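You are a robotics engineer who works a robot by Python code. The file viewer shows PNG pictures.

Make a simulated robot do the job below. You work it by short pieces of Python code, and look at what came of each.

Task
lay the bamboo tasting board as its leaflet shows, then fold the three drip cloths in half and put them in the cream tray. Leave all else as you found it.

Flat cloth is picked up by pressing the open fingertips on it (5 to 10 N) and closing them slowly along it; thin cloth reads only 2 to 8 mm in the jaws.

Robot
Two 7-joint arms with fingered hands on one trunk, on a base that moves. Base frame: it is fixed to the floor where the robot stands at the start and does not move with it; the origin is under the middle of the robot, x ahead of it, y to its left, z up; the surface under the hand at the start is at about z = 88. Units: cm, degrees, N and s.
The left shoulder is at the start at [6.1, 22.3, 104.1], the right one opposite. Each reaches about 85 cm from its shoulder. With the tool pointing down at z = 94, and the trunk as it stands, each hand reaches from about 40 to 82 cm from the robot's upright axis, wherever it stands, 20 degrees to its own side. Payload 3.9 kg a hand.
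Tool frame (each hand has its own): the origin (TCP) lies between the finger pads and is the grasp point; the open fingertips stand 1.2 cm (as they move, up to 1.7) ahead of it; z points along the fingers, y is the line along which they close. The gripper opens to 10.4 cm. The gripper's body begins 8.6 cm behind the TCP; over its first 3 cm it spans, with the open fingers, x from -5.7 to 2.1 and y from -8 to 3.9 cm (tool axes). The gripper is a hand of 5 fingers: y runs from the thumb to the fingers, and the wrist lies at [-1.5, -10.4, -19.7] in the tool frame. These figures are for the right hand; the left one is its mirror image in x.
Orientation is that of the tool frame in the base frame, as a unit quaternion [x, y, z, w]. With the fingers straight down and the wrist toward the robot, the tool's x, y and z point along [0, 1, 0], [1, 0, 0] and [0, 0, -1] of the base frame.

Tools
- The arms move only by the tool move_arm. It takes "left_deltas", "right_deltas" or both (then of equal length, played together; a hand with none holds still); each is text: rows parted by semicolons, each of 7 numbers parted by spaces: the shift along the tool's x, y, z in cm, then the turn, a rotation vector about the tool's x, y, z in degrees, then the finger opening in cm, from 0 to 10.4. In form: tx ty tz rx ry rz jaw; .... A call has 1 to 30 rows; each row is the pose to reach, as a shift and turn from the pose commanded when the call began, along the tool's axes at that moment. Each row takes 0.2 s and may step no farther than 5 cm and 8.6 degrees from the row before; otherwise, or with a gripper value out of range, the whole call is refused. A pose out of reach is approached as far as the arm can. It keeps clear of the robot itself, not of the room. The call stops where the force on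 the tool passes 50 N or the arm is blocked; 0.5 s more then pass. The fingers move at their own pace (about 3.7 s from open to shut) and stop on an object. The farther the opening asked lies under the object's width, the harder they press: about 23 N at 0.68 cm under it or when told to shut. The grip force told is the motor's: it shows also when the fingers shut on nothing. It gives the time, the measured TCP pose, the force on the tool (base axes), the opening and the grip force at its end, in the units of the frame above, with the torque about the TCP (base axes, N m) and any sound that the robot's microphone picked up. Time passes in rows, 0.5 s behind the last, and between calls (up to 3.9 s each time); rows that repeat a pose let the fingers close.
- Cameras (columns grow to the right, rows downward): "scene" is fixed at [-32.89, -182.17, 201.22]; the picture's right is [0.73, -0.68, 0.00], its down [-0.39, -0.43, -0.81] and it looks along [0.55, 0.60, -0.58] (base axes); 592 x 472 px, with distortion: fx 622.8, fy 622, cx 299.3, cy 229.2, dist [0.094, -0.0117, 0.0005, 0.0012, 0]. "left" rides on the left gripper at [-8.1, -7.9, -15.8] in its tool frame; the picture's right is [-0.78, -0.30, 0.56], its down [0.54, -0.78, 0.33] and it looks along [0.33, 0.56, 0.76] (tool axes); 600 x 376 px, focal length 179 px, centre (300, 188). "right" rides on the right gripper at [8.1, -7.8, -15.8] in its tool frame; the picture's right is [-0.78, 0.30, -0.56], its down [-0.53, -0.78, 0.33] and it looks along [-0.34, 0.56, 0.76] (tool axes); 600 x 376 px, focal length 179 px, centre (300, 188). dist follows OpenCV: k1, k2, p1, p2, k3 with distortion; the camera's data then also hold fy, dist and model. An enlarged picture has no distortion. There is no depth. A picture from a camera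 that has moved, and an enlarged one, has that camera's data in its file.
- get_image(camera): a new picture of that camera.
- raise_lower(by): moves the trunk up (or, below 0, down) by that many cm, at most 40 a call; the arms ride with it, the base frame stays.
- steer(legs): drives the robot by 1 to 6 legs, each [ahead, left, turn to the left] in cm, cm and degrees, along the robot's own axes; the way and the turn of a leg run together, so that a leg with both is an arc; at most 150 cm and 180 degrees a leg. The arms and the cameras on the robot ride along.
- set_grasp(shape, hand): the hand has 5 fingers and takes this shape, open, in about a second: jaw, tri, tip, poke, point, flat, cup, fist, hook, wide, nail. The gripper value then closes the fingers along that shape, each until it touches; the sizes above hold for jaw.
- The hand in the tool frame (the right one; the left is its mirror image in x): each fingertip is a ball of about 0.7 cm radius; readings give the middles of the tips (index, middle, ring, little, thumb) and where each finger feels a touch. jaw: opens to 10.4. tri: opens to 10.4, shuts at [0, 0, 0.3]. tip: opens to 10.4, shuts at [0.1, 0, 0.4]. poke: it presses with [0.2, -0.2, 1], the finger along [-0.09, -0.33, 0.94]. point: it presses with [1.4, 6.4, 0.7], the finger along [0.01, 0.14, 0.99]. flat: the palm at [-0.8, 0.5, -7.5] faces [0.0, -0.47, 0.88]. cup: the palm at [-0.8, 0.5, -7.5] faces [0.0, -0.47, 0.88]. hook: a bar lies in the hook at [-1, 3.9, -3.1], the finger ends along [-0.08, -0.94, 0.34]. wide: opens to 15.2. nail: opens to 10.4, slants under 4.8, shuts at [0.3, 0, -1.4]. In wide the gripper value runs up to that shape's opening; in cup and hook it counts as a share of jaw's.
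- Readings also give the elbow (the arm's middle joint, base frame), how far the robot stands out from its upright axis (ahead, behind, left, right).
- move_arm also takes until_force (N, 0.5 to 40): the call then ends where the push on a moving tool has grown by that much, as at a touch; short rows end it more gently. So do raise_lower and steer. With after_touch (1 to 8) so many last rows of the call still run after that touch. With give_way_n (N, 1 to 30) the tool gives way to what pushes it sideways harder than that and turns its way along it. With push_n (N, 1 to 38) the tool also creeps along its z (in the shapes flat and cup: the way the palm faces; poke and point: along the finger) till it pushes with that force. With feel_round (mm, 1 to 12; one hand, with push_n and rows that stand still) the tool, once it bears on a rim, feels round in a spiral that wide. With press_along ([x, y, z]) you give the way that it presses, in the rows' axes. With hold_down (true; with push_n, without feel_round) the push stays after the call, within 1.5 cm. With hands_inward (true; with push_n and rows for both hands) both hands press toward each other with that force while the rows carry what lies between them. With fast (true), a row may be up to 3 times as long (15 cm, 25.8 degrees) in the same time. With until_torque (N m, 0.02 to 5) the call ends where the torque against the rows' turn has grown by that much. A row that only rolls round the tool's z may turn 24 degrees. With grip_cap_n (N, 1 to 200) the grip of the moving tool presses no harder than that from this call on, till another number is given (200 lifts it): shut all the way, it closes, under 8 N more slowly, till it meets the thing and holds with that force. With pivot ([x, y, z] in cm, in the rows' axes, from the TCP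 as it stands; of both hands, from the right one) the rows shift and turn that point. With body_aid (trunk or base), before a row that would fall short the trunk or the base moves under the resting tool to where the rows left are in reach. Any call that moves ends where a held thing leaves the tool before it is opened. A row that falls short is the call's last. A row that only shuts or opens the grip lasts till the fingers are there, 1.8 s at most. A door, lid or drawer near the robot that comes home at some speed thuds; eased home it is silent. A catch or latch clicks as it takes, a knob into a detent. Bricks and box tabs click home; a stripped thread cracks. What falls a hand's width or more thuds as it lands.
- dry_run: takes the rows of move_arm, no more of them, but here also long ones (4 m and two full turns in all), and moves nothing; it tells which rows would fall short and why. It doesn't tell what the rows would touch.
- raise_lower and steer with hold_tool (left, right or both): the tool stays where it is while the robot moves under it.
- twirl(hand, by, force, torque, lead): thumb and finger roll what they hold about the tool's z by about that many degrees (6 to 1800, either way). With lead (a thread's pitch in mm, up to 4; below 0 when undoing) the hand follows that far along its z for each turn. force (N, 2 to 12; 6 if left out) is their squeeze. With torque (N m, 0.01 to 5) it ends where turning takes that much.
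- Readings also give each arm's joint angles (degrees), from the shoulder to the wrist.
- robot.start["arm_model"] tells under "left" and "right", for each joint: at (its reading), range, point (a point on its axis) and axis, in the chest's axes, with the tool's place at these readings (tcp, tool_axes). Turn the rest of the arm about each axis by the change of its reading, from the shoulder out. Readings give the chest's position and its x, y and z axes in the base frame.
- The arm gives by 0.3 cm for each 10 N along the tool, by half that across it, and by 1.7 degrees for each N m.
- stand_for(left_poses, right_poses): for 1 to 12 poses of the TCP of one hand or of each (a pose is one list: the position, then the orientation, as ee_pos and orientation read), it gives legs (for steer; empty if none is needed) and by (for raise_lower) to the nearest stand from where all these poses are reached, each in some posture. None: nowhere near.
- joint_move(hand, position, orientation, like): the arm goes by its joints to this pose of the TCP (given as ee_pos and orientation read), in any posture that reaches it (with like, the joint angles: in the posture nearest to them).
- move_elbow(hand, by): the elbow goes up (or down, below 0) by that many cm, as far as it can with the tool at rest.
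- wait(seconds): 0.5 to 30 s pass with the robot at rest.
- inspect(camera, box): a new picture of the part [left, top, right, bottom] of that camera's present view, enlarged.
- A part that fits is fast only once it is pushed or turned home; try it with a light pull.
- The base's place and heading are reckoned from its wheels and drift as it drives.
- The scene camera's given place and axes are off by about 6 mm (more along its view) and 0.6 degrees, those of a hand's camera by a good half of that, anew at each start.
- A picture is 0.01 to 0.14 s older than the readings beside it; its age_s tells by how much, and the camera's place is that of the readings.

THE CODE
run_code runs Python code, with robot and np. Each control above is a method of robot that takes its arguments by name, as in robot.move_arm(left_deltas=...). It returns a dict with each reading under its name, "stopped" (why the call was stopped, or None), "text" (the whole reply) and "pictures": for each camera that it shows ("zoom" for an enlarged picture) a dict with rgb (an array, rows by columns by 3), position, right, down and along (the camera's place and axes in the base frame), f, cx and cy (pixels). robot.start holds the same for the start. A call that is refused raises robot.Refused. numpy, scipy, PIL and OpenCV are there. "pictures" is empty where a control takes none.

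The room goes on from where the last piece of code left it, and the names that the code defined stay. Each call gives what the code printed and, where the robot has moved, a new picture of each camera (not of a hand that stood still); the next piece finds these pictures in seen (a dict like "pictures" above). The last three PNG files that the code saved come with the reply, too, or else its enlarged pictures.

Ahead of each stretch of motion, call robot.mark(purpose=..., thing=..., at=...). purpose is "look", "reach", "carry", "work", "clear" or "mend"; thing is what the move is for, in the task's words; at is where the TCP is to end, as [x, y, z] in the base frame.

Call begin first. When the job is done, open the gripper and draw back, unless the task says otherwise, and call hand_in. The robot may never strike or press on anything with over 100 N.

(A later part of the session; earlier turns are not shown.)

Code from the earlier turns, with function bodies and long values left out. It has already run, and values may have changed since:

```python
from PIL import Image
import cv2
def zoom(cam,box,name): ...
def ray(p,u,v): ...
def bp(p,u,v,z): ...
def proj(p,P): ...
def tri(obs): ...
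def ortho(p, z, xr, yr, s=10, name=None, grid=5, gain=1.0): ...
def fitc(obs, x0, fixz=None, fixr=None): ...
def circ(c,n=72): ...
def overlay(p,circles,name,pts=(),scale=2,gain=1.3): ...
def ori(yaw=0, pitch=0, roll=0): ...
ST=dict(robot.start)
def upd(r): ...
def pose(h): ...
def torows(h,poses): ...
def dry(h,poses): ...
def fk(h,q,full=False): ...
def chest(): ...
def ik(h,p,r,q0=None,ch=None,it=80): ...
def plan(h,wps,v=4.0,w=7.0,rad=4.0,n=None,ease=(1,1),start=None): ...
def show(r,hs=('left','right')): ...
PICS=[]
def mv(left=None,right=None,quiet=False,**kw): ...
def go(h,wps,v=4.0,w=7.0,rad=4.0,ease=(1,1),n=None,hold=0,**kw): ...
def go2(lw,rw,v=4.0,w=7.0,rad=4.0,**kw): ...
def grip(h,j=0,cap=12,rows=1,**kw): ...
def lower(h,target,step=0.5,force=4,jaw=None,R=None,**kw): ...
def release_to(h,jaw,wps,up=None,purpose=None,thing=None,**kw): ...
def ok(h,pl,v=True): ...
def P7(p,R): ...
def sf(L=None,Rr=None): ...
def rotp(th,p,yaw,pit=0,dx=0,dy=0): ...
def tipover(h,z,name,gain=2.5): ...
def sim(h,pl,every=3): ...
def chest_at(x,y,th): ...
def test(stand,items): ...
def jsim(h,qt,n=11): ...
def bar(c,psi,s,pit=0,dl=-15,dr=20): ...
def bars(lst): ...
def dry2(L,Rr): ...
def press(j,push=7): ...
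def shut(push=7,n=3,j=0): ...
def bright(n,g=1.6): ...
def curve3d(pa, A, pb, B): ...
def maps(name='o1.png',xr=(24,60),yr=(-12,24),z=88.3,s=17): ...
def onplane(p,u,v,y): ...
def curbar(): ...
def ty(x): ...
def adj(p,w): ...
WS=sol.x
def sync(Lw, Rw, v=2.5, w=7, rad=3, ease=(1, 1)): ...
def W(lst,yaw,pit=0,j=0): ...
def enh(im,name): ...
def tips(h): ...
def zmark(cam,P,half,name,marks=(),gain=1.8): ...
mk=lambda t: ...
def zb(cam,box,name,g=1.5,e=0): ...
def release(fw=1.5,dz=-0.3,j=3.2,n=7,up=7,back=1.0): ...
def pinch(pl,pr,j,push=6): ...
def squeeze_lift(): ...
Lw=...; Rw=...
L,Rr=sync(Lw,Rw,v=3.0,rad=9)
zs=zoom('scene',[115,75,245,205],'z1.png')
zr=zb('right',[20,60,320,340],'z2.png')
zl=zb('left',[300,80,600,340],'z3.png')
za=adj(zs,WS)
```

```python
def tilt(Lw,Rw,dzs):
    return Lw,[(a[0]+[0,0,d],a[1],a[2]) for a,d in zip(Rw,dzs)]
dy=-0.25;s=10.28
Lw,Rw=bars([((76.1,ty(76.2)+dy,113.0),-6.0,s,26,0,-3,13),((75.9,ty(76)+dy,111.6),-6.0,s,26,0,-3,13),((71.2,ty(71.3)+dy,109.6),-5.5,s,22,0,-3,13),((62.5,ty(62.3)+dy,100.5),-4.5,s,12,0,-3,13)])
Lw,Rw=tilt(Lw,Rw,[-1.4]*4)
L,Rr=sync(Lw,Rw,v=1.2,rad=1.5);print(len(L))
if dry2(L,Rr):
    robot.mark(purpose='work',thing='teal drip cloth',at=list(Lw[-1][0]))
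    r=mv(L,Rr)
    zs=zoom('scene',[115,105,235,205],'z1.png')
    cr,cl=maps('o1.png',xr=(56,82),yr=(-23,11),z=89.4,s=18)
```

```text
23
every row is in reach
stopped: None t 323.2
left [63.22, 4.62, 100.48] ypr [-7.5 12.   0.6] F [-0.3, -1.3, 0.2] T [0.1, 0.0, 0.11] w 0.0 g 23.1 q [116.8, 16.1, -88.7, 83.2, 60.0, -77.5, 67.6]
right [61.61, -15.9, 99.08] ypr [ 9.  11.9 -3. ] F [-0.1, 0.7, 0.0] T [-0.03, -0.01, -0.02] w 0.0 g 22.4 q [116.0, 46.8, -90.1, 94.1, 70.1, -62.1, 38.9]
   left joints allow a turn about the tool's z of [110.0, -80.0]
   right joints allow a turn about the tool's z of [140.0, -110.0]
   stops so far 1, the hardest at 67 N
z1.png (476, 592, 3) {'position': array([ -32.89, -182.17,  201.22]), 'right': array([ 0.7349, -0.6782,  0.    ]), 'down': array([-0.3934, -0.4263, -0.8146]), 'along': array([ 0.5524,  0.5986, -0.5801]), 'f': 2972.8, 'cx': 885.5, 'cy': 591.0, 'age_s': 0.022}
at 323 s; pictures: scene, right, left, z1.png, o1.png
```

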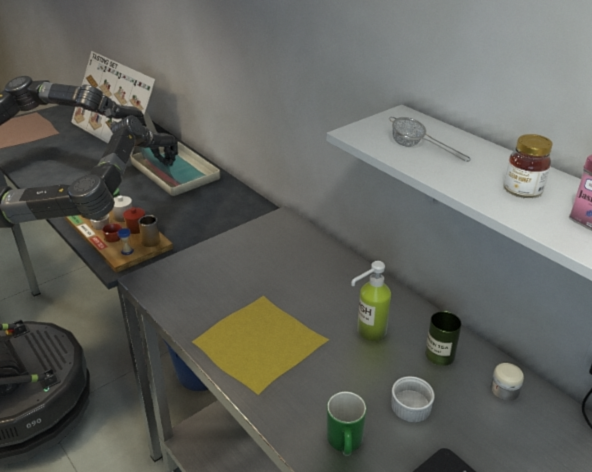

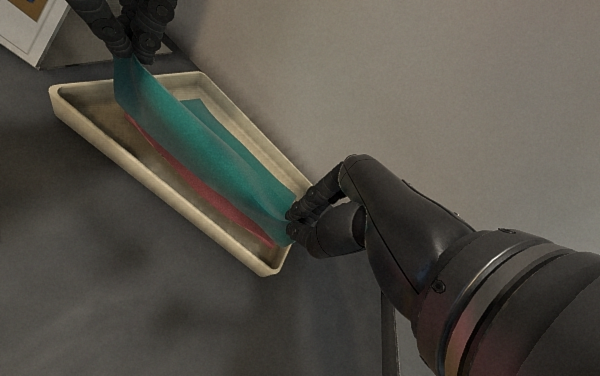

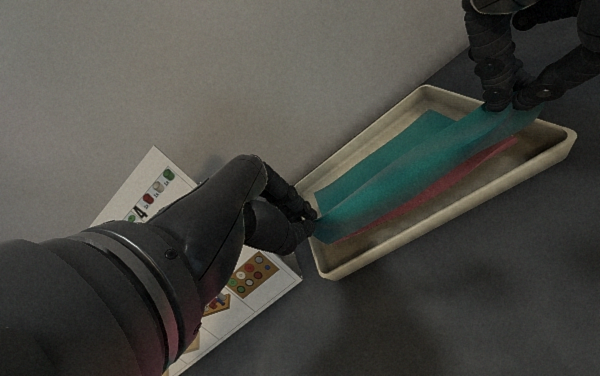

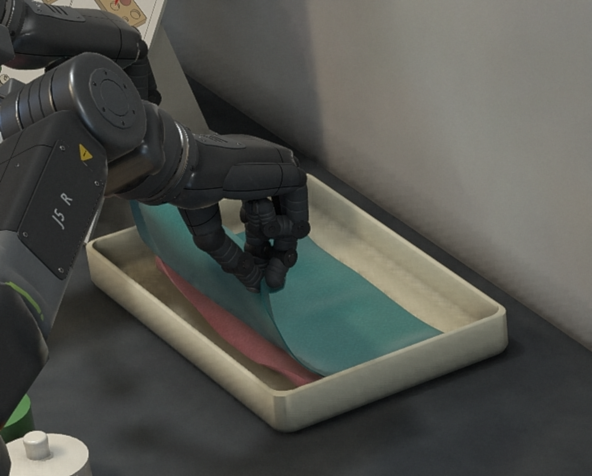

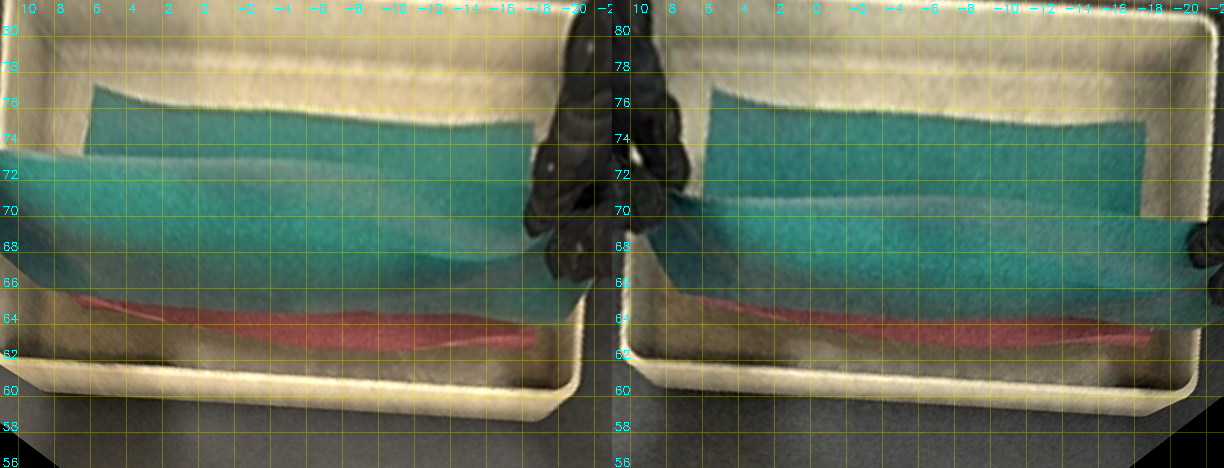

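```python
Lw,Rw=bars([((69.5,-6.1,94.5),-6,10.27,12,0,-1,13),((72.85,-6.45,92.0),-7,10.27,13,0,0,13)])
Lw,Rw=tilt(Lw,Rw,[-0.6,0])
L,Rr=sync(Lw,Rw,v=1.2,rad=2);print(len(L),Lw[-1][0],Rw[-1][0])
if dry2(L,Rr):
    r=mv(L,Rr)
    zs=zoom('scene',[115,105,235,205],'z1.png')
    cr,cl=maps('o1.png',xr=(56,82),yr=(-23,11),z=89.7,s=18);enh(np.array(Image.open('o1.png')),'o2.png')
```

```text
14 [74.10159816  3.74344898 92.        ] [ 71.59840184 -16.64344898  92.        ]
every row is in reach
stopped: None t 326.4
left [74.05, 3.78, 92.0] ypr [-7.  12.8  0.2] F [-0.2, -1.4, -0.4] T [0.11, -0.03, 0.13] w 0.0 g 22.9 q [106.5, 6.1, -91.6, 54.7, 55.7, -60.4, 56.5]
right [71.57, -16.57, 91.97] ypr [ 6.6 12.3 -2.6] F [-0.2, 0.4, -0.2] T [-0.01, -0.04, -0.01] w 0.0 g 23.4 q [107.2, 34.4, -92.2, 69.5, 68.4, -50.2, 32.0]
   left joints allow a turn about the tool's z of [60.0, -40.0]
   right joints allow a turn about the tool's z of [90.0, -60.0]
   stops so far 1, the hardest at 67 N
z1.png (476, 592, 3) {'position': array([ -32.89, -182.17,  201.22]), 'right': array([ 0.7349, -0.6782,  0.    ]), 'down': array([-0.3934, -0.4263, -0.8146]), 'along': array([ 0.5524,  0.5986, -0.5801]), 'f': 2972.8, 'cx': 885.5, 'cy': 591.0, 'age_s': 0.021}
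at 326 s; pictures: scene, right, left, z1.png, o1.png, o2.png
```

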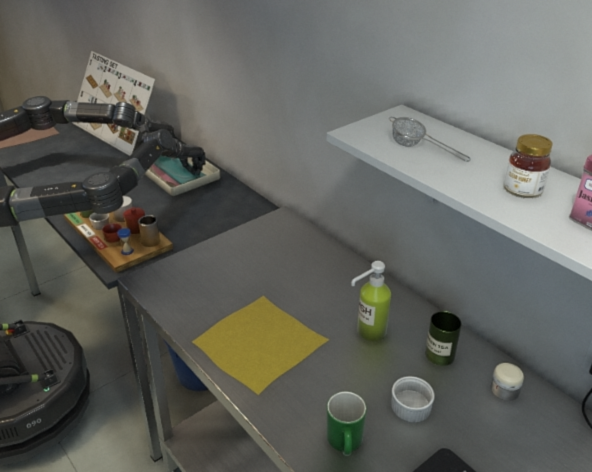

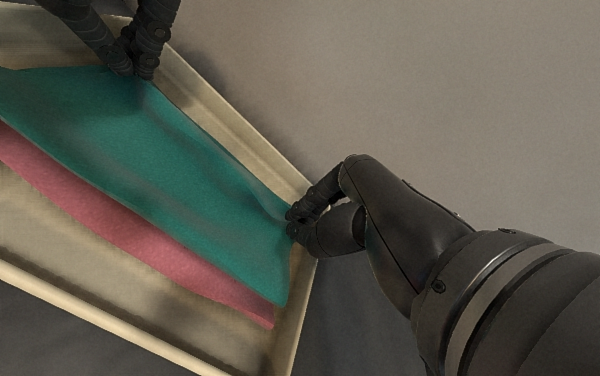

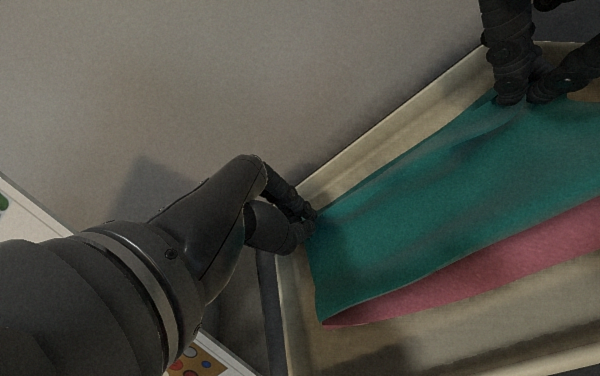

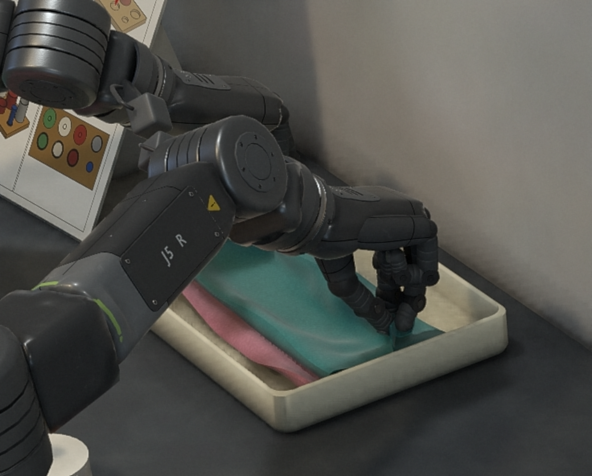

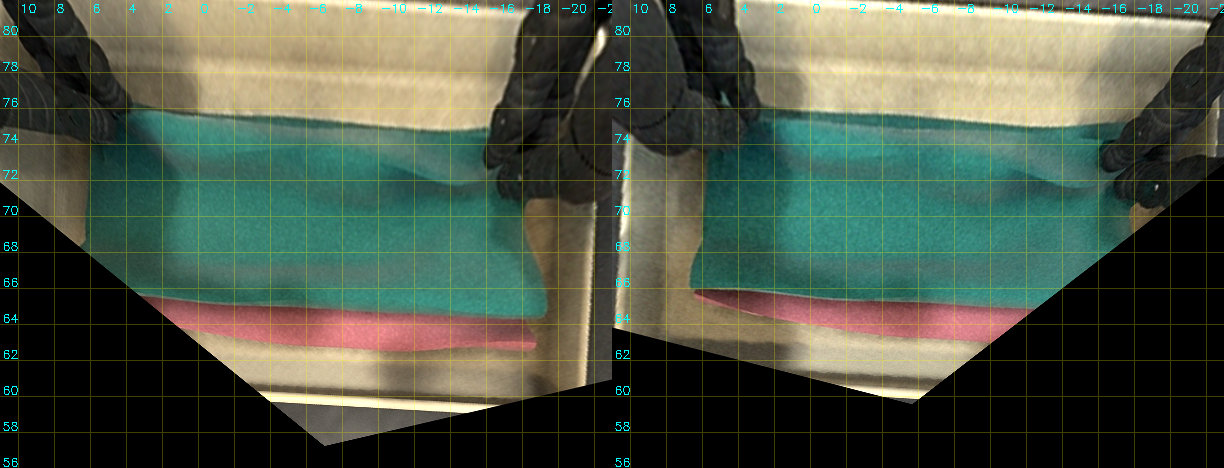

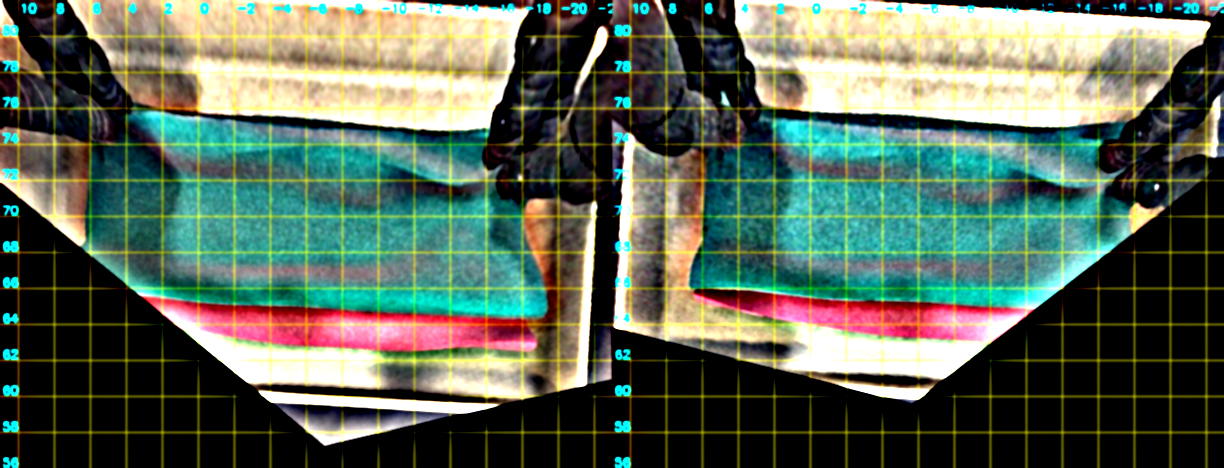

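```python
L,Rr=release(1.4,-0.25)
if dry2(L,Rr):
    robot.mark(purpose='clear',thing='teal drip cloth',at=list(L[-1][0]))
    r=mv(L,Rr)
    zs=zoom('scene',[115,105,235,205],'z1.png')
    cr,cl=maps('o1.png',xr=(56,82),yr=(-23,11),z=89.7,s=18);enh(np.array(Image.open('o1.png')),'o2.png')
```

```text
every row is in reach
stopped: None t 329.4
left [74.49, 3.68, 98.68] ypr [-7.  12.8  0.2] F [0.3, -0.9, -0.6] T [0.09, 0.0, 0.09] w 3.17 g 0.1 q [112.5, 3.4, -89.2, 48.0, 61.9, -63.4, 49.2]
right [71.97, -16.64, 98.73] ypr [ 6.6 12.5 -2.6] F [-0.2, 0.2, 0.0] T [-0.02, -0.03, -0.02] w 3.18 g 0.1 q [113.2, 31.9, -90.3, 64.2, 74.6, -55.7, 25.9]
   left joints allow a turn about the tool's z of [50.0, -40.0]
   right joints allow a turn about the tool's z of [80.0, -50.0]
   stops so far 1, the hardest at 67 N
z1.png (476, 592, 3) {'position': array([ -32.89, -182.17,  201.22]), 'right': array([ 0.7349, -0.6782,  0.    ]), 'down': array([-0.3934, -0.4263, -0.8146]), 'along': array([ 0.5524,  0.5986, -0.5801]), 'f': 2972.8, 'cx': 885.5, 'cy': 591.0, 'age_s': 0.02}
at 329 s; pictures: scene, right, left, z1.png, o1.png, o2.png
```

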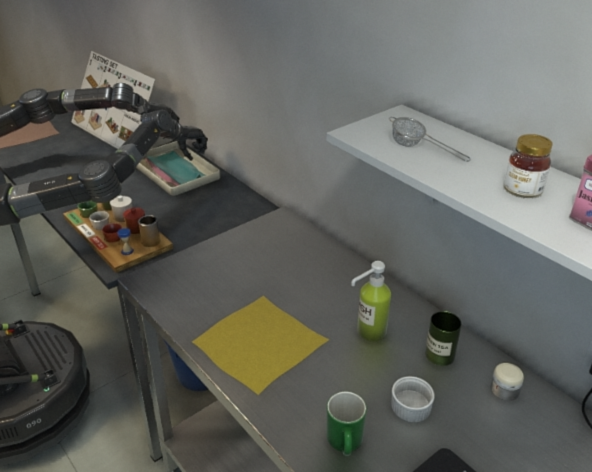

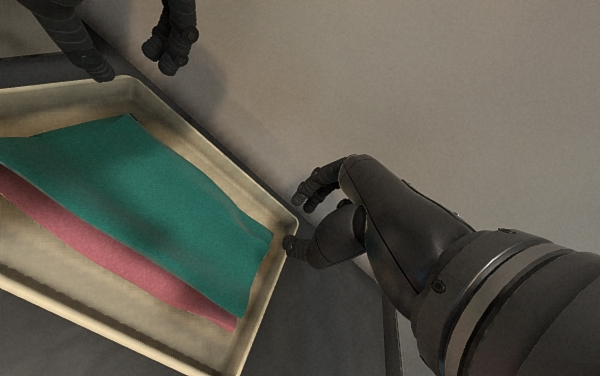

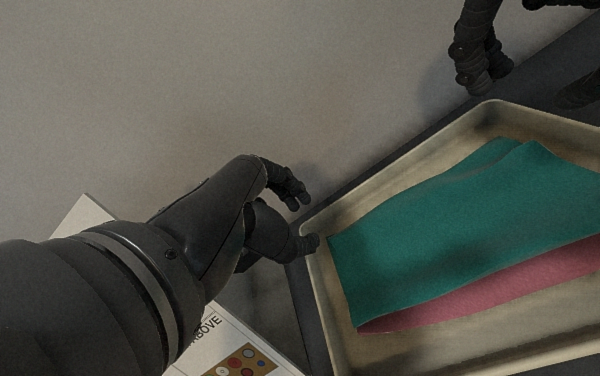

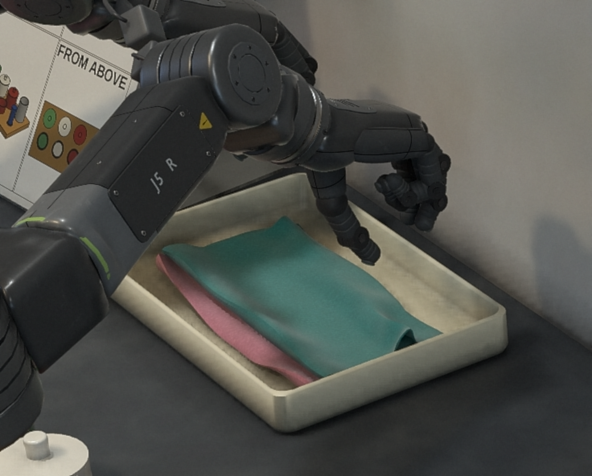

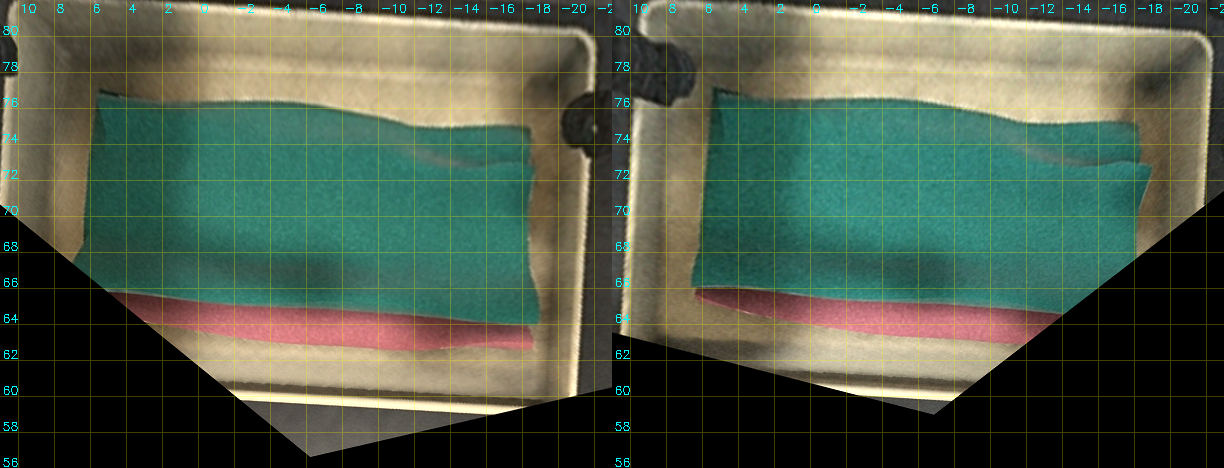

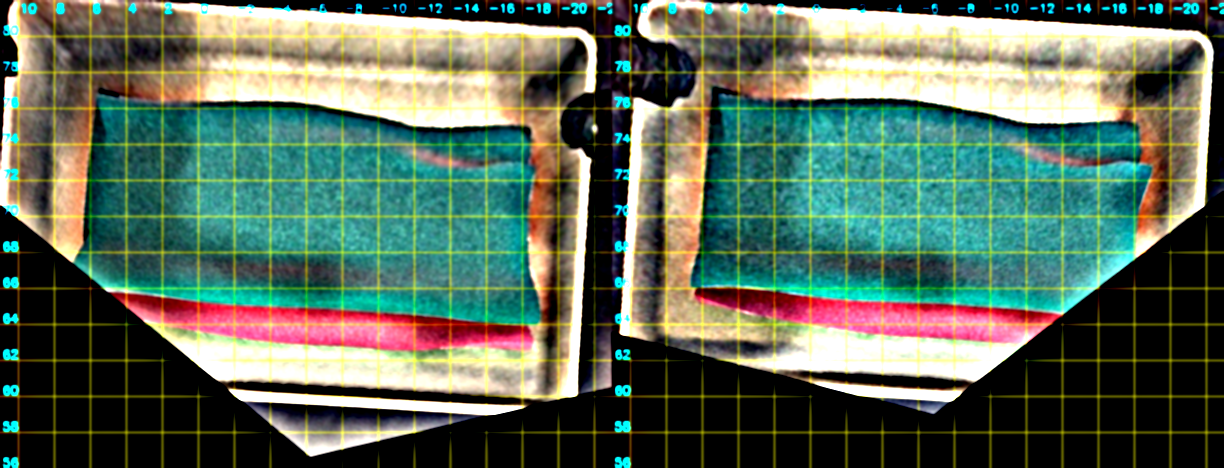

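```python
zs=zb('scene',[175,155,220,190],'z1.png',e=1.8)
zr=zb('right',[200,180,300,280],'z2.png',e=2);zl=zb('left',[450,110,570,200],'z3.png',e=2)
```

```text
at 329 s; pictures: z1.png, z2.png, z3.png
```

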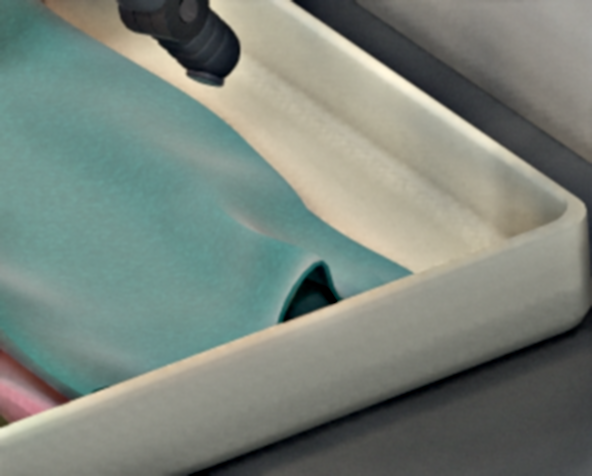

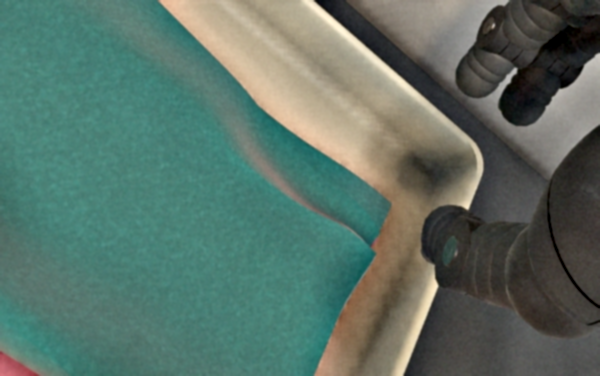

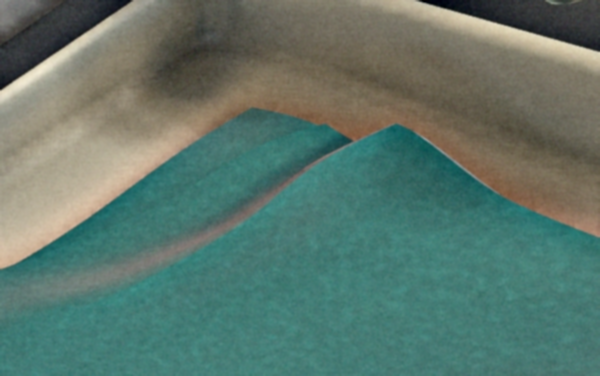

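```python
print('arch',tri([(adj(zs,WS),321,262),(zr,375,251),(zl,398,124)]))
zs=zoom('scene',[115,105,235,205],'z1.png');za=adj(zs,WS)
cr=robot.get_image(camera='right')['pictures']['right'];cl=robot.get_image(camera='left')['pictures']['left']
print('teal fold left end',tri([(za,162,249),(cl,353,327)]))
print('pink fold left end',tri([(za,157,259),(cl,357,330)]))
print({k:ST[k] for k in ST if 'base' in k or 'stand' in k or 'chest' in k})
```

```text
arch (array([ 71.94250213, -18.00913405,  91.18970251]), [array([ 1.6, -0.4]), array([-1.8, -1. ]), array([ 5.5, -1. ])])
z1.png (476, 592, 3) {'position': array([ -32.89, -182.17,  201.22]), 'right': array([ 0.7349, -0.6782,  0.    ]), 'down': array([-0.3934, -0.4263, -0.8146]), 'along': array([ 0.5524,  0.5986, -0.5801]), 'f': 2972.8, 'cx': 885.5, 'cy': 591.0, 'age_s': 0.02}
teal fold left end (array([65.81664639,  6.41181639, 90.46090096]), [array([ 3.1, -0. ]), array([-0. ,  2.9])])
pink fold left end (array([65.46360379,  6.52228377, 89.66479279]), [array([ 4.8, -0.1]), array([-0. ,  4.5])])
{'stands out': [81.0, 43.0, 29.0, 45.0], 'chest position': [1.77, 9.39, 104.63], 'chest axes': [[0.9793, -0.0829, -0.1848], [0.0846, 0.9964, 0.0011], [0.184, -0.0167, 0.9828]]}
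at 329 s; pictures: z1.png
```

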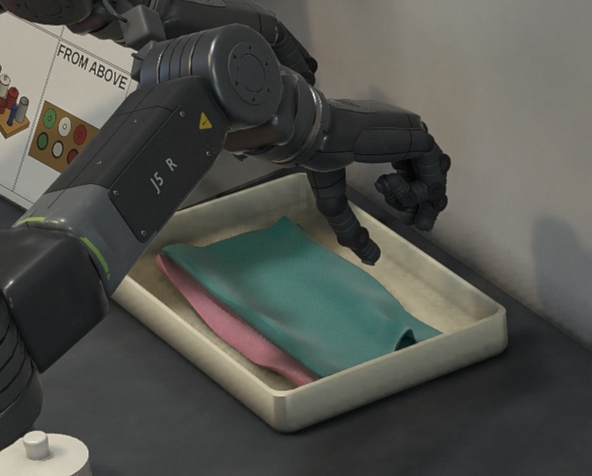

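```python
cands=[]
for i,pp in enumerate(PICS):
    for nm,p in pp.items():
        if nm=='zoom' or 'rgb' not in p: continue
        sc_=0
        for P in[(18,90,105),(30,85,95),(10,85,100),(40,90,110),(20,90,80)]:
            d=np.array(P)-p['position']
            if d@p['along']>5:
                u=proj(p,np.array(P,float))
                if 0<u[0]<p['rgb'].shape[1] and 0<u[1]<p['rgb'].shape[0]: sc_+=1
        if sc_>=2 and nm!='scene':cands.append((sc_,i,nm,p['position'].round(0),p['along'].round(2)))
print(len(PICS));
for c in sorted(cands,key=lambda c:-c[0])[:15]:print(c)
for nm,p in robot.start['pictures'].items(): print(nm,p['position'],p['along'])
sc=robot.get_image(camera='scene')['pictures']['scene']
for P in[(18,90,105),(30,85,95),(40,90,110),(55,80,88),(80,85,100)]:print(P,proj(sc,np.array(P,float)))
```

```text
102
scene [ -32.89 -182.17  201.22] [ 0.5524  0.5986 -0.5801]
right [ 25.53 -28.45 120.13] [ 0.5546 -0.3338 -0.7623]
left [ 42.48  -9.61 120.03] [ 0.5558  0.3341 -0.7613]
(18, 90, 105) [-84.71051111  78.95165282]
(30, 85, 95) [-37.42356223  99.37993923]
(40, 90, 110) [-28.26358262  53.40387563]
(55, 80, 88) [ 34.65397296 102.86587763]
(80, 85, 100) [78.07881135 58.54727425]
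at 329 s; pictures: none, as the robot has not moved
```

```python
z=zb('scene',[0,0,200,160],'z1.png',g=1.4)
# stored hand pictures that look farthest to the left
best=[]
for i,pp in enumerate(PICS):
    for nm,p in pp.items():
        if nm in('left','right'):
            H,Wd=p['rgb'].shape[:2];n=0
            for P in[(x,y,z) for x in(20,35,50,65) for y in(80,90,100) for z in(80,95,110)]:
                d=np.array(P)-p['position']
                if d@p['along']>5:
                    u=proj(p,np.array(P,float));n+=int(0<u[0]<Wd and 0<u[1]<H)
            best.append((n,i,nm))
best.sort(reverse=True);print(best[:8])
for k_,(n,i,nm) in enumerate([best[0],best[3]]):
    p=PICS[i][nm];print(p['position'],p['along'])
    Image.fromarray(cv2.resize(np.clip(255*(p['rgb']/255.)**(1/1.6),0,255).astype(np.uint8),None,fx=2,fy=2,interpolation=cv2.INTER_CUBIC)).save('z%d.png'%(k_+2))
```

```text
[]
Traceback (most recent call last):
  File "code128", line 15, in <module>
    for k_,(n,i,nm) in enumerate([best[0],best[3]]):
                                  ~~~~^^^
IndexError: list index out of range
at 329 s; pictures: z1.png
```

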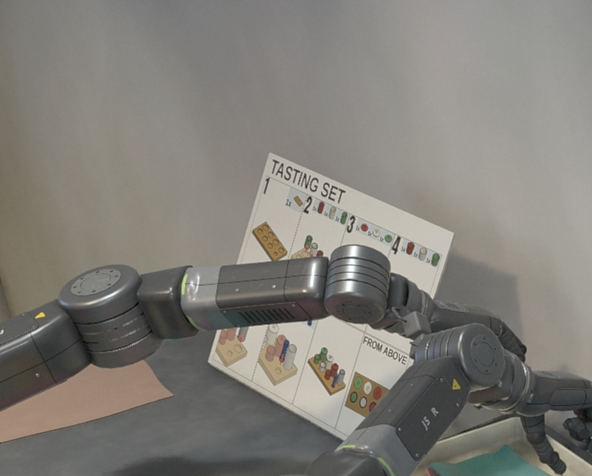

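```python
z=zb('scene',[0,20,125,120],'z1.png',g=1.3)
z2=zb('scene',[0,150,150,330],'z2.png',g=1.5)
s0=robot.start['pictures']['scene']['rgb'];Image.fromarray(cv2.resize(s0[:330,:200],None,fx=3,fy=3,interpolation=cv2.INTER_CUBIC)).save('z3.png')
sa=adj(sc,WS)
for v in(40,70,100,130,180,230,280):
    o,d=ray(sa,0,v);print(v,[ (o+d*(x-o[0])/d[0]).round(0) for x in(20,40,60,83)])
```

```text
40 [array([ 20., -15., 149.]), array([ 40.,  49., 128.]), array([ 60., 113., 108.]), array([ 83., 186.,  85.])]
70 [array([ 20.,  -8., 139.]), array([ 40.,  58., 115.]), array([ 60., 125.,  91.]), array([ 83., 201.,  64.])]
100 [array([ 20.,  -0., 128.]), array([ 40.,  69., 100.]), array([ 60., 138.,  72.]), array([ 83., 218.,  40.])]
130 [array([ 20.,   9., 115.]), array([40., 81., 83.]), array([ 60., 154.,  50.]), array([ 83., 237.,  12.])]
180 [array([20., 26., 90.]), array([ 40., 105.,  48.]), array([ 60., 184.,   6.]), array([ 83., 275., -43.])]
230 [array([20., 48., 58.]), array([ 40., 136.,   3.]), array([ 60., 223., -51.]), array([  83.,  324., -114.])]
280 [array([20., 77., 14.]), array([ 40., 176., -56.]), array([  60.,  274., -127.]), array([  83.,  387., -208.])]
at 329 s; pictures: z1.png, z2.png, z3.png
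```

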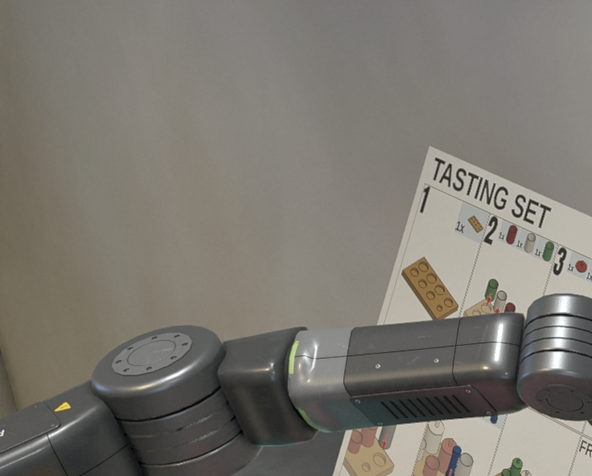

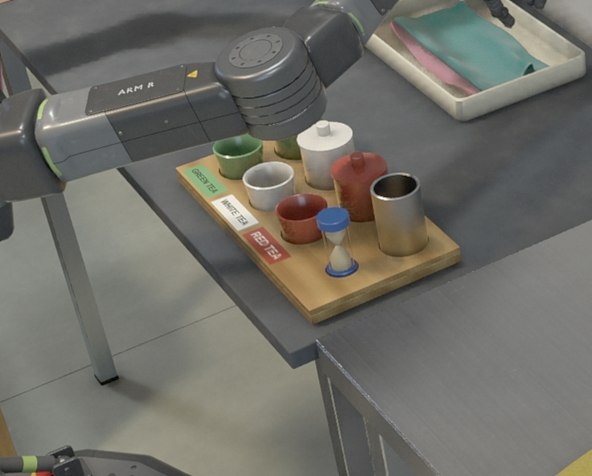

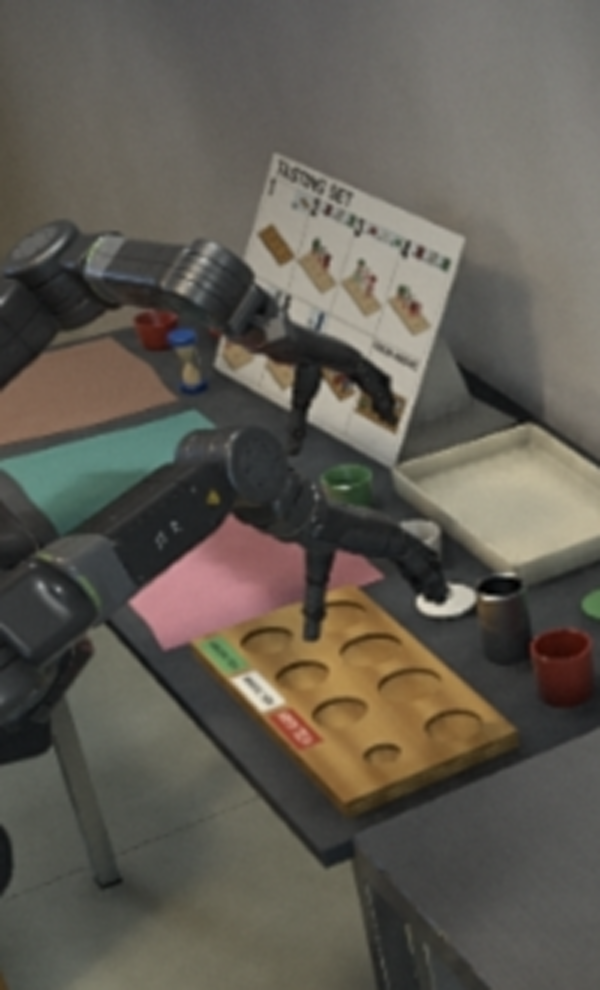

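```python
for stand in[(-1,14,22),(-1,16,20),(0,15,25),(-1,18,24),(-1,17,28)]:
    print(stand)
    test(stand,[('L','left',(52.6,73,89.2),2,0),('R','right',(50.8,52.7,89.2),14,0),('Lup','left',(46,64,115),8,8),('Rup','right',(47,43.5,115),22,8)])
print(ST.keys())
```

```text
(-1, 14, 22)
   L left [ 99.  40. -75.  49.  88. -64. -13.] err 0.0 elbow [ 14.  65. 104.]
   R right [106. -19. -89.  43.  59. -81.  73.] err 0.0 elbow [ 36.  19. 107.]
   Lup left [122.  44. -70.  71.  83. -85.  14.] err 0.0 elbow [  9.  66. 114.]
   Rup right [131.  -3. -78.  65.  72. -96.  66.] err 0.0 elbow [ 38.   9. 121.]
(-1, 16, 20)
   L left [ 99.  45. -76.  58.  86. -63.  -7.] err 0.0 elbow [ 13.  68. 104.]
   R right [106. -18. -89.  49.  59. -82.  74.] err 0.0 elbow [ 37.  19. 107.]
   Lup left [123.  47. -70.  76.  82. -87.  18.] err 0.0 elbow [ 10.  68. 114.]
   Rup right [131.  -1. -77.  68.  73. -96.  66.] err 0.0 elbow [ 38.   9. 121.]
(0, 15, 25)
   L left [ 99.  37. -75.  51.  87. -64. -11.] err 0.0 elbow [ 13.  66. 104.]
   R right [106. -11. -89.  56.  59. -85.  79.] err 0.0 elbow [ 40.  18. 107.]
   Lup left [122.  41. -70.  72.  83. -85.  15.] err 0.0 elbow [  9.  66. 114.]
   Rup right [131.   3. -77.  73.  72. -99.  69.] err 0.0 elbow [ 40.  10. 122.]
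(-1, 18, 24)
   L left [ 99.  38. -76.  57.  85. -63.  -4.] err 0.0 elbow [ 13.  69. 104.]
   R right [106.  -6. -89.  63.  58. -86.  80.] err 0.0 elbow [ 41.  18. 107.]
   Lup left [122.  41. -70.  75.  82. -85.  20.] err 0.0 elbow [  9.  69. 115.]
   Rup right [131.   7. -77.  77.  73. -99.  69.] err 0.0 elbow [ 40.  10. 121.]
(-1, 17, 28)
   L left [ 99.  30. -76.  47.  86. -63. -10.] err 0.0 elbow [ 13.  66. 104.]
   R right [106.  -2. -89.  65.  58. -87.  82.] err 0.0 elbow [ 42.  18. 107.]
   Lup left [122.  35. -70.  70.  83. -83.  16.] err 0.0 elbow [  9.  67. 115.]
   Rup right [ 131.   10.  -77.   79.   73. -101.   71.] err 0.0 elbow [ 41.  10. 121.]
dict_keys(['stopped', 'text', 'clock', 'left_ee_pos', 'left_orientation', 'left_contact_force', 'left_torque', 'left_gripper_width', 'left_grasp_force', 'left_shape', 'left_fingertips', 'left_joint angles', 'left_elbow', 'right_ee_pos', 'right_orientation', 'right_contact_force', 'right_torque', 'right_gripper_width', 'right_grasp_force', 'right_shape', 'right_fingertips', 'right_joint angles', 'right_elbow', 'trunk travel left (down, up)', 'robot x, y, heading', 'stands out', 'chest position', 'chest axes', 'pictures', 'arm_model', "left joints allow a turn about the tool's z of", "right joints allow a turn about the tool's z of", 'left_mean force', 'right_mean force', 'right_touch', 'stopped in row 5 (right hand)', 'right hand out of reach, approached as far as the arm can', 'stopped in row 7 (right hand)', 'left_touch', 'stopped in row 7 (left hand)', 'stopped in row 6 (left hand)', 'stopped in row 5 (left hand)', 'stopped in row 4 (left hand)', 'stopped in row 3 (left hand)', 'stops so far', 'stopped in row 1 (left hand)'])
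at 329 s; pictures: none, as the robot has not moved
```

```python
test((-0.5,15.5,24),[('L','left',(52.6,73,89.2),-5,0),('R','right',(50.8,52.7,89.2),11,0)])
Lw,Rw=bars([((55,-2,101),-9,10.3,5,4.5,-1,14),((49.5,14,101),-20,10.3,0,4.5,0,15)])
L,Rr=sync(Lw,Rw,v=3.6,rad=9);print(len(L),[tuple(a[0].round(0).tolist()) for a in L])
if dry2(L,Rr):
    robot.mark(purpose='reach',thing='brown drip cloth',at=[52.6,73,89.2])
    r=mv(L,Rr)
    r=upd(robot.steer(legs=[[0.8,5.4,28.8]]));show(r);print(r['robot x, y, heading'],r['left_elbow'],r['right_elbow'])
```

```text
L left [ 99.  37. -74.  47.  91. -65. -21.] err 0.0 elbow [ 14.  66. 104.]
   R right [106. -13. -89.  53.  59. -86.  80.] err 0.0 elbow [ 39.  19. 107.]
12 [(73.0, 4.0, 99.0), (70.0, 5.0, 99.0), (67.0, 6.0, 100.0), (64.0, 6.0, 100.0), (61.0, 8.0, 100.0), (58.0, 10.0, 101.0), (56.0, 12.0, 101.0), (55.0, 15.0, 101.0), (54.0, 18.0, 101.0), (54.0, 21.0, 101.0), (53.0, 23.0, 101.0), (53.0, 24.0, 101.0)]
every row is in reach
stopped: None t 333.1
left [53.02, 23.77, 100.98] ypr [-19.8   0.   -0.2] F [-0.2, -0.4, -0.5] T [0.04, -0.06, 0.04] w 4.26 g 0.1 q [118.1, 51.5, -80.9, 108.5, 82.6, -80.9, 43.8]
right [46.1, 4.5, 100.89] ypr [-4.9  0.  -0.3] F [-0.2, 0.3, -0.2] T [-0.04, -0.03, -0.02] w 4.27 g 0.1 q [127.8, 22.1, -88.4, 109.2, 80.8, -91.2, 86.8]
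   left joints allow a turn about the tool's z of [130.0, -150.0]
   right joints allow a turn about the tool's z of [120.0, -180.0]
   stops so far 1, the hardest at 67 N
stopped: None t 335.4
left [39.36, 53.28, 100.93] ypr [ 9.1 -0.  -0.3] F [0.3, -0.4, -0.1] T [0.06, 0.03, 0.04] w 4.26 g 0.1 q [118.0, 51.5, -80.9, 108.6, 82.6, -80.9, 43.9]
right [42.58, 33.08, 100.85] ypr [23.9  0.  -0.3] F [-0.3, 0.2, -0.1] T [-0.03, -0.04, -0.03] w 4.27 g 0.1 q [127.8, 22.2, -88.4, 109.3, 80.8, -91.3, 86.9]
   stops so far 1, the hardest at 67 N
[-1.43, 15.04, 24.0] [4.6, 68.6, 111.0] [43.2, -1.3, 118.4]
at 335 s; pictures: scene, right, left
```

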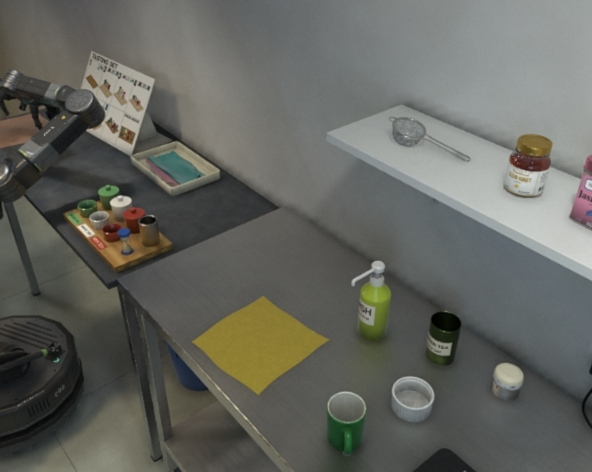

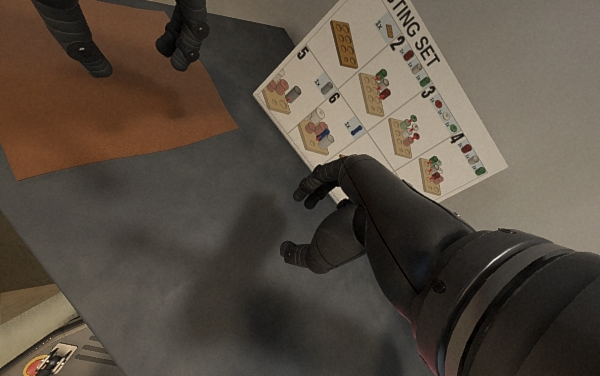

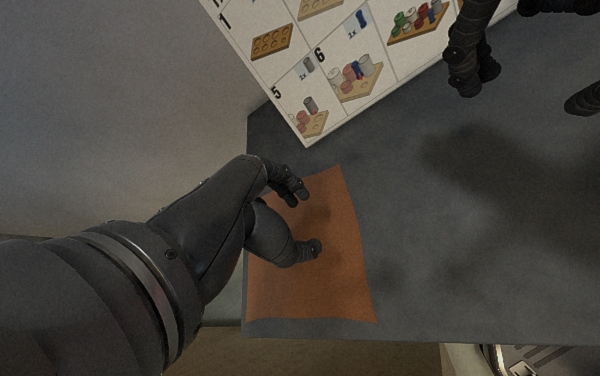

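```python
cr,cl=maps('o1.png',xr=(24,64),yr=(44,80),z=88.4,s=16)
zs=zoom('scene',[0,95,100,175],'z1.png')
```

```text
z1.png (476, 592, 3) {'position': array([ -32.89, -182.17,  201.22]), 'right': array([ 0.7349, -0.6782,  0.    ]), 'down': array([-0.3934, -0.4263, -0.8146]), 'along': array([ 0.5524,  0.5986, -0.5801]), 'f': 3730.5, 'cx': 1765.4, 'cy': 795.3, 'age_s': 0.025}
at 335 s; pictures: o1.png, z1.png
```

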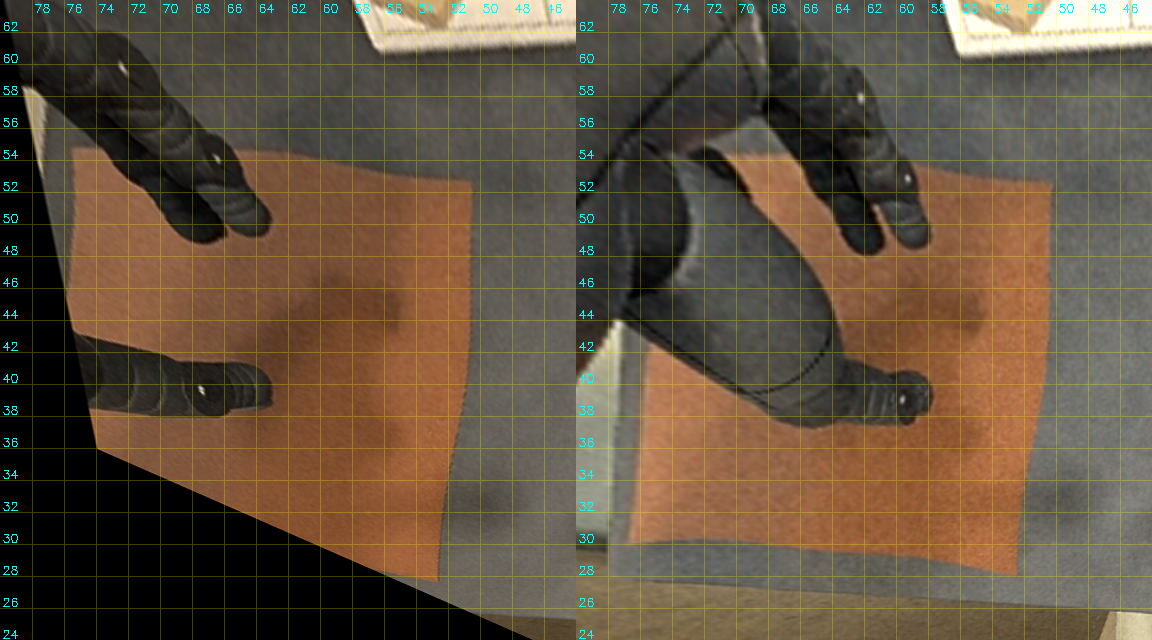

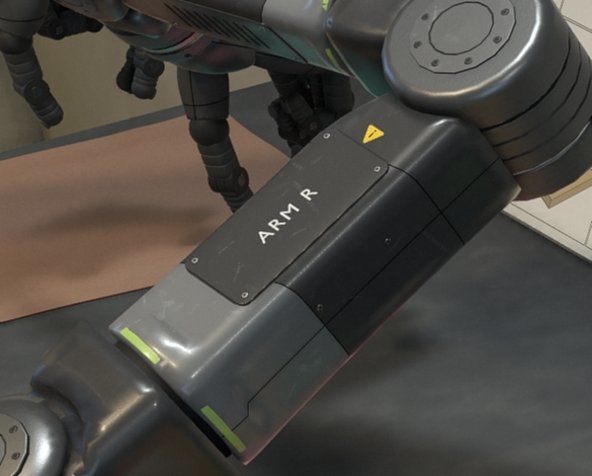

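```python
Lw,Rw=bars([((52.15,62.9,96),-5.2,10.44,0,4.5,0,15),((52.15,62.9,91.1),-5.2,10.44,0,4.5,0,15)])
L,Rr=sync(Lw,Rw,v=3.2,rad=6);print(len(L))
for h,pl in(('left',L),('right',Rr)): sim(h,pl)
if dry2(L,Rr):
    r=mv(L,Rr);print(r['left_elbow'],r['right_elbow'])
    cr,cl=maps('o1.png',xr=(44,60),yr=(46,80),z=88.4,s=18)
    tl=tips('left');tr=tips('right')
    z1,_=zmark('left',[53,73.3,89],55,'z1.png',mk(tl));z3,_=zmark('right',[51.2,52.5,89],55,'z3.png',mk(tr))
```

```text
11
0 [ 40.  54. 101.] [117.  51. -81. 107.  82. -80.  42.] 0.0 elbow [  5.  69. 111.] wrist [ 29.  54. 120.]
3 [45. 62. 99.] [113.  49. -81.  88.  85. -73.  19.] 0.0 elbow [  6.  69. 109.] wrist [ 35.  63. 119.]
6 [50. 69. 97.] [109.  40. -80.  59.  92. -70.  -7.] 0.0 elbow [ 11.  67. 108.] wrist [ 40.  71. 117.]
9 [53. 73. 92.] [104.  32. -78.  38.  96. -67. -26.] 0.0 elbow [ 15.  64. 106.] wrist [ 43.  76. 112.]
10 [53. 73. 91.] [103.  32. -78.  39.  96. -66. -26.] 0.0 elbow [ 15.  64. 106.] wrist [ 43.  76. 111.]
0 [ 43.  34. 101.] [127.  21. -89. 108.  80. -91.  87.] 0.0 elbow [ 43.  -0. 118.] wrist [ 34.  28. 120.]
3 [46. 41. 99.] [124.   9. -93.  90.  76. -89.  86.] 0.0 elbow [ 42.   7. 117.] wrist [ 37.  37. 119.]
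6 [49. 49. 97.] [120.  -5. -95.  64.  74. -86.  81.] 0.0 elbow [ 40.  15. 115.] wrist [ 40.  45. 117.]
9 [51. 53. 92.] [114. -15. -99.  48.  72. -82.  79.] 0.0 elbow [ 37.  19. 111.] wrist [ 41.  49. 112.]
10 [51. 53. 91.] [113. -15. -99.  49.  71. -81.  80.] 0.0 elbow [ 37.  19. 111.] wrist [ 41.  49. 111.]
every row is in reach
stopped: None t 338.7
left [53.17, 73.23, 91.18] ypr [-5.4  0.  -0.2] F [0.2, -0.6, -0.4] T [0.08, 0.01, 0.04] w 4.26 g 0.0 q [102.6, 32.8, -75.4, 39.4, 94.0, -67.4, -25.4]
right [51.24, 52.45, 91.14] ypr [10.  -0.1 -0.1] F [-0.2, 0.3, 0.0] T [-0.05, -0.03, -0.03] w 4.27 g 0.1 q [111.6, -14.2, -94.7, 49.4, 66.7, -83.6, 79.1]
   left joints allow a turn about the tool's z of [10.0, -100.0]
   right joints allow a turn about the tool's z of [10.0, -100.0]
   stops so far 1, the hardest at 67 N
[15.1, 64.2, 105.7] [37.7, 18.7, 109.9]
at 339 s; pictures: scene, right, left, o1.png, z1.png, z3.png
```

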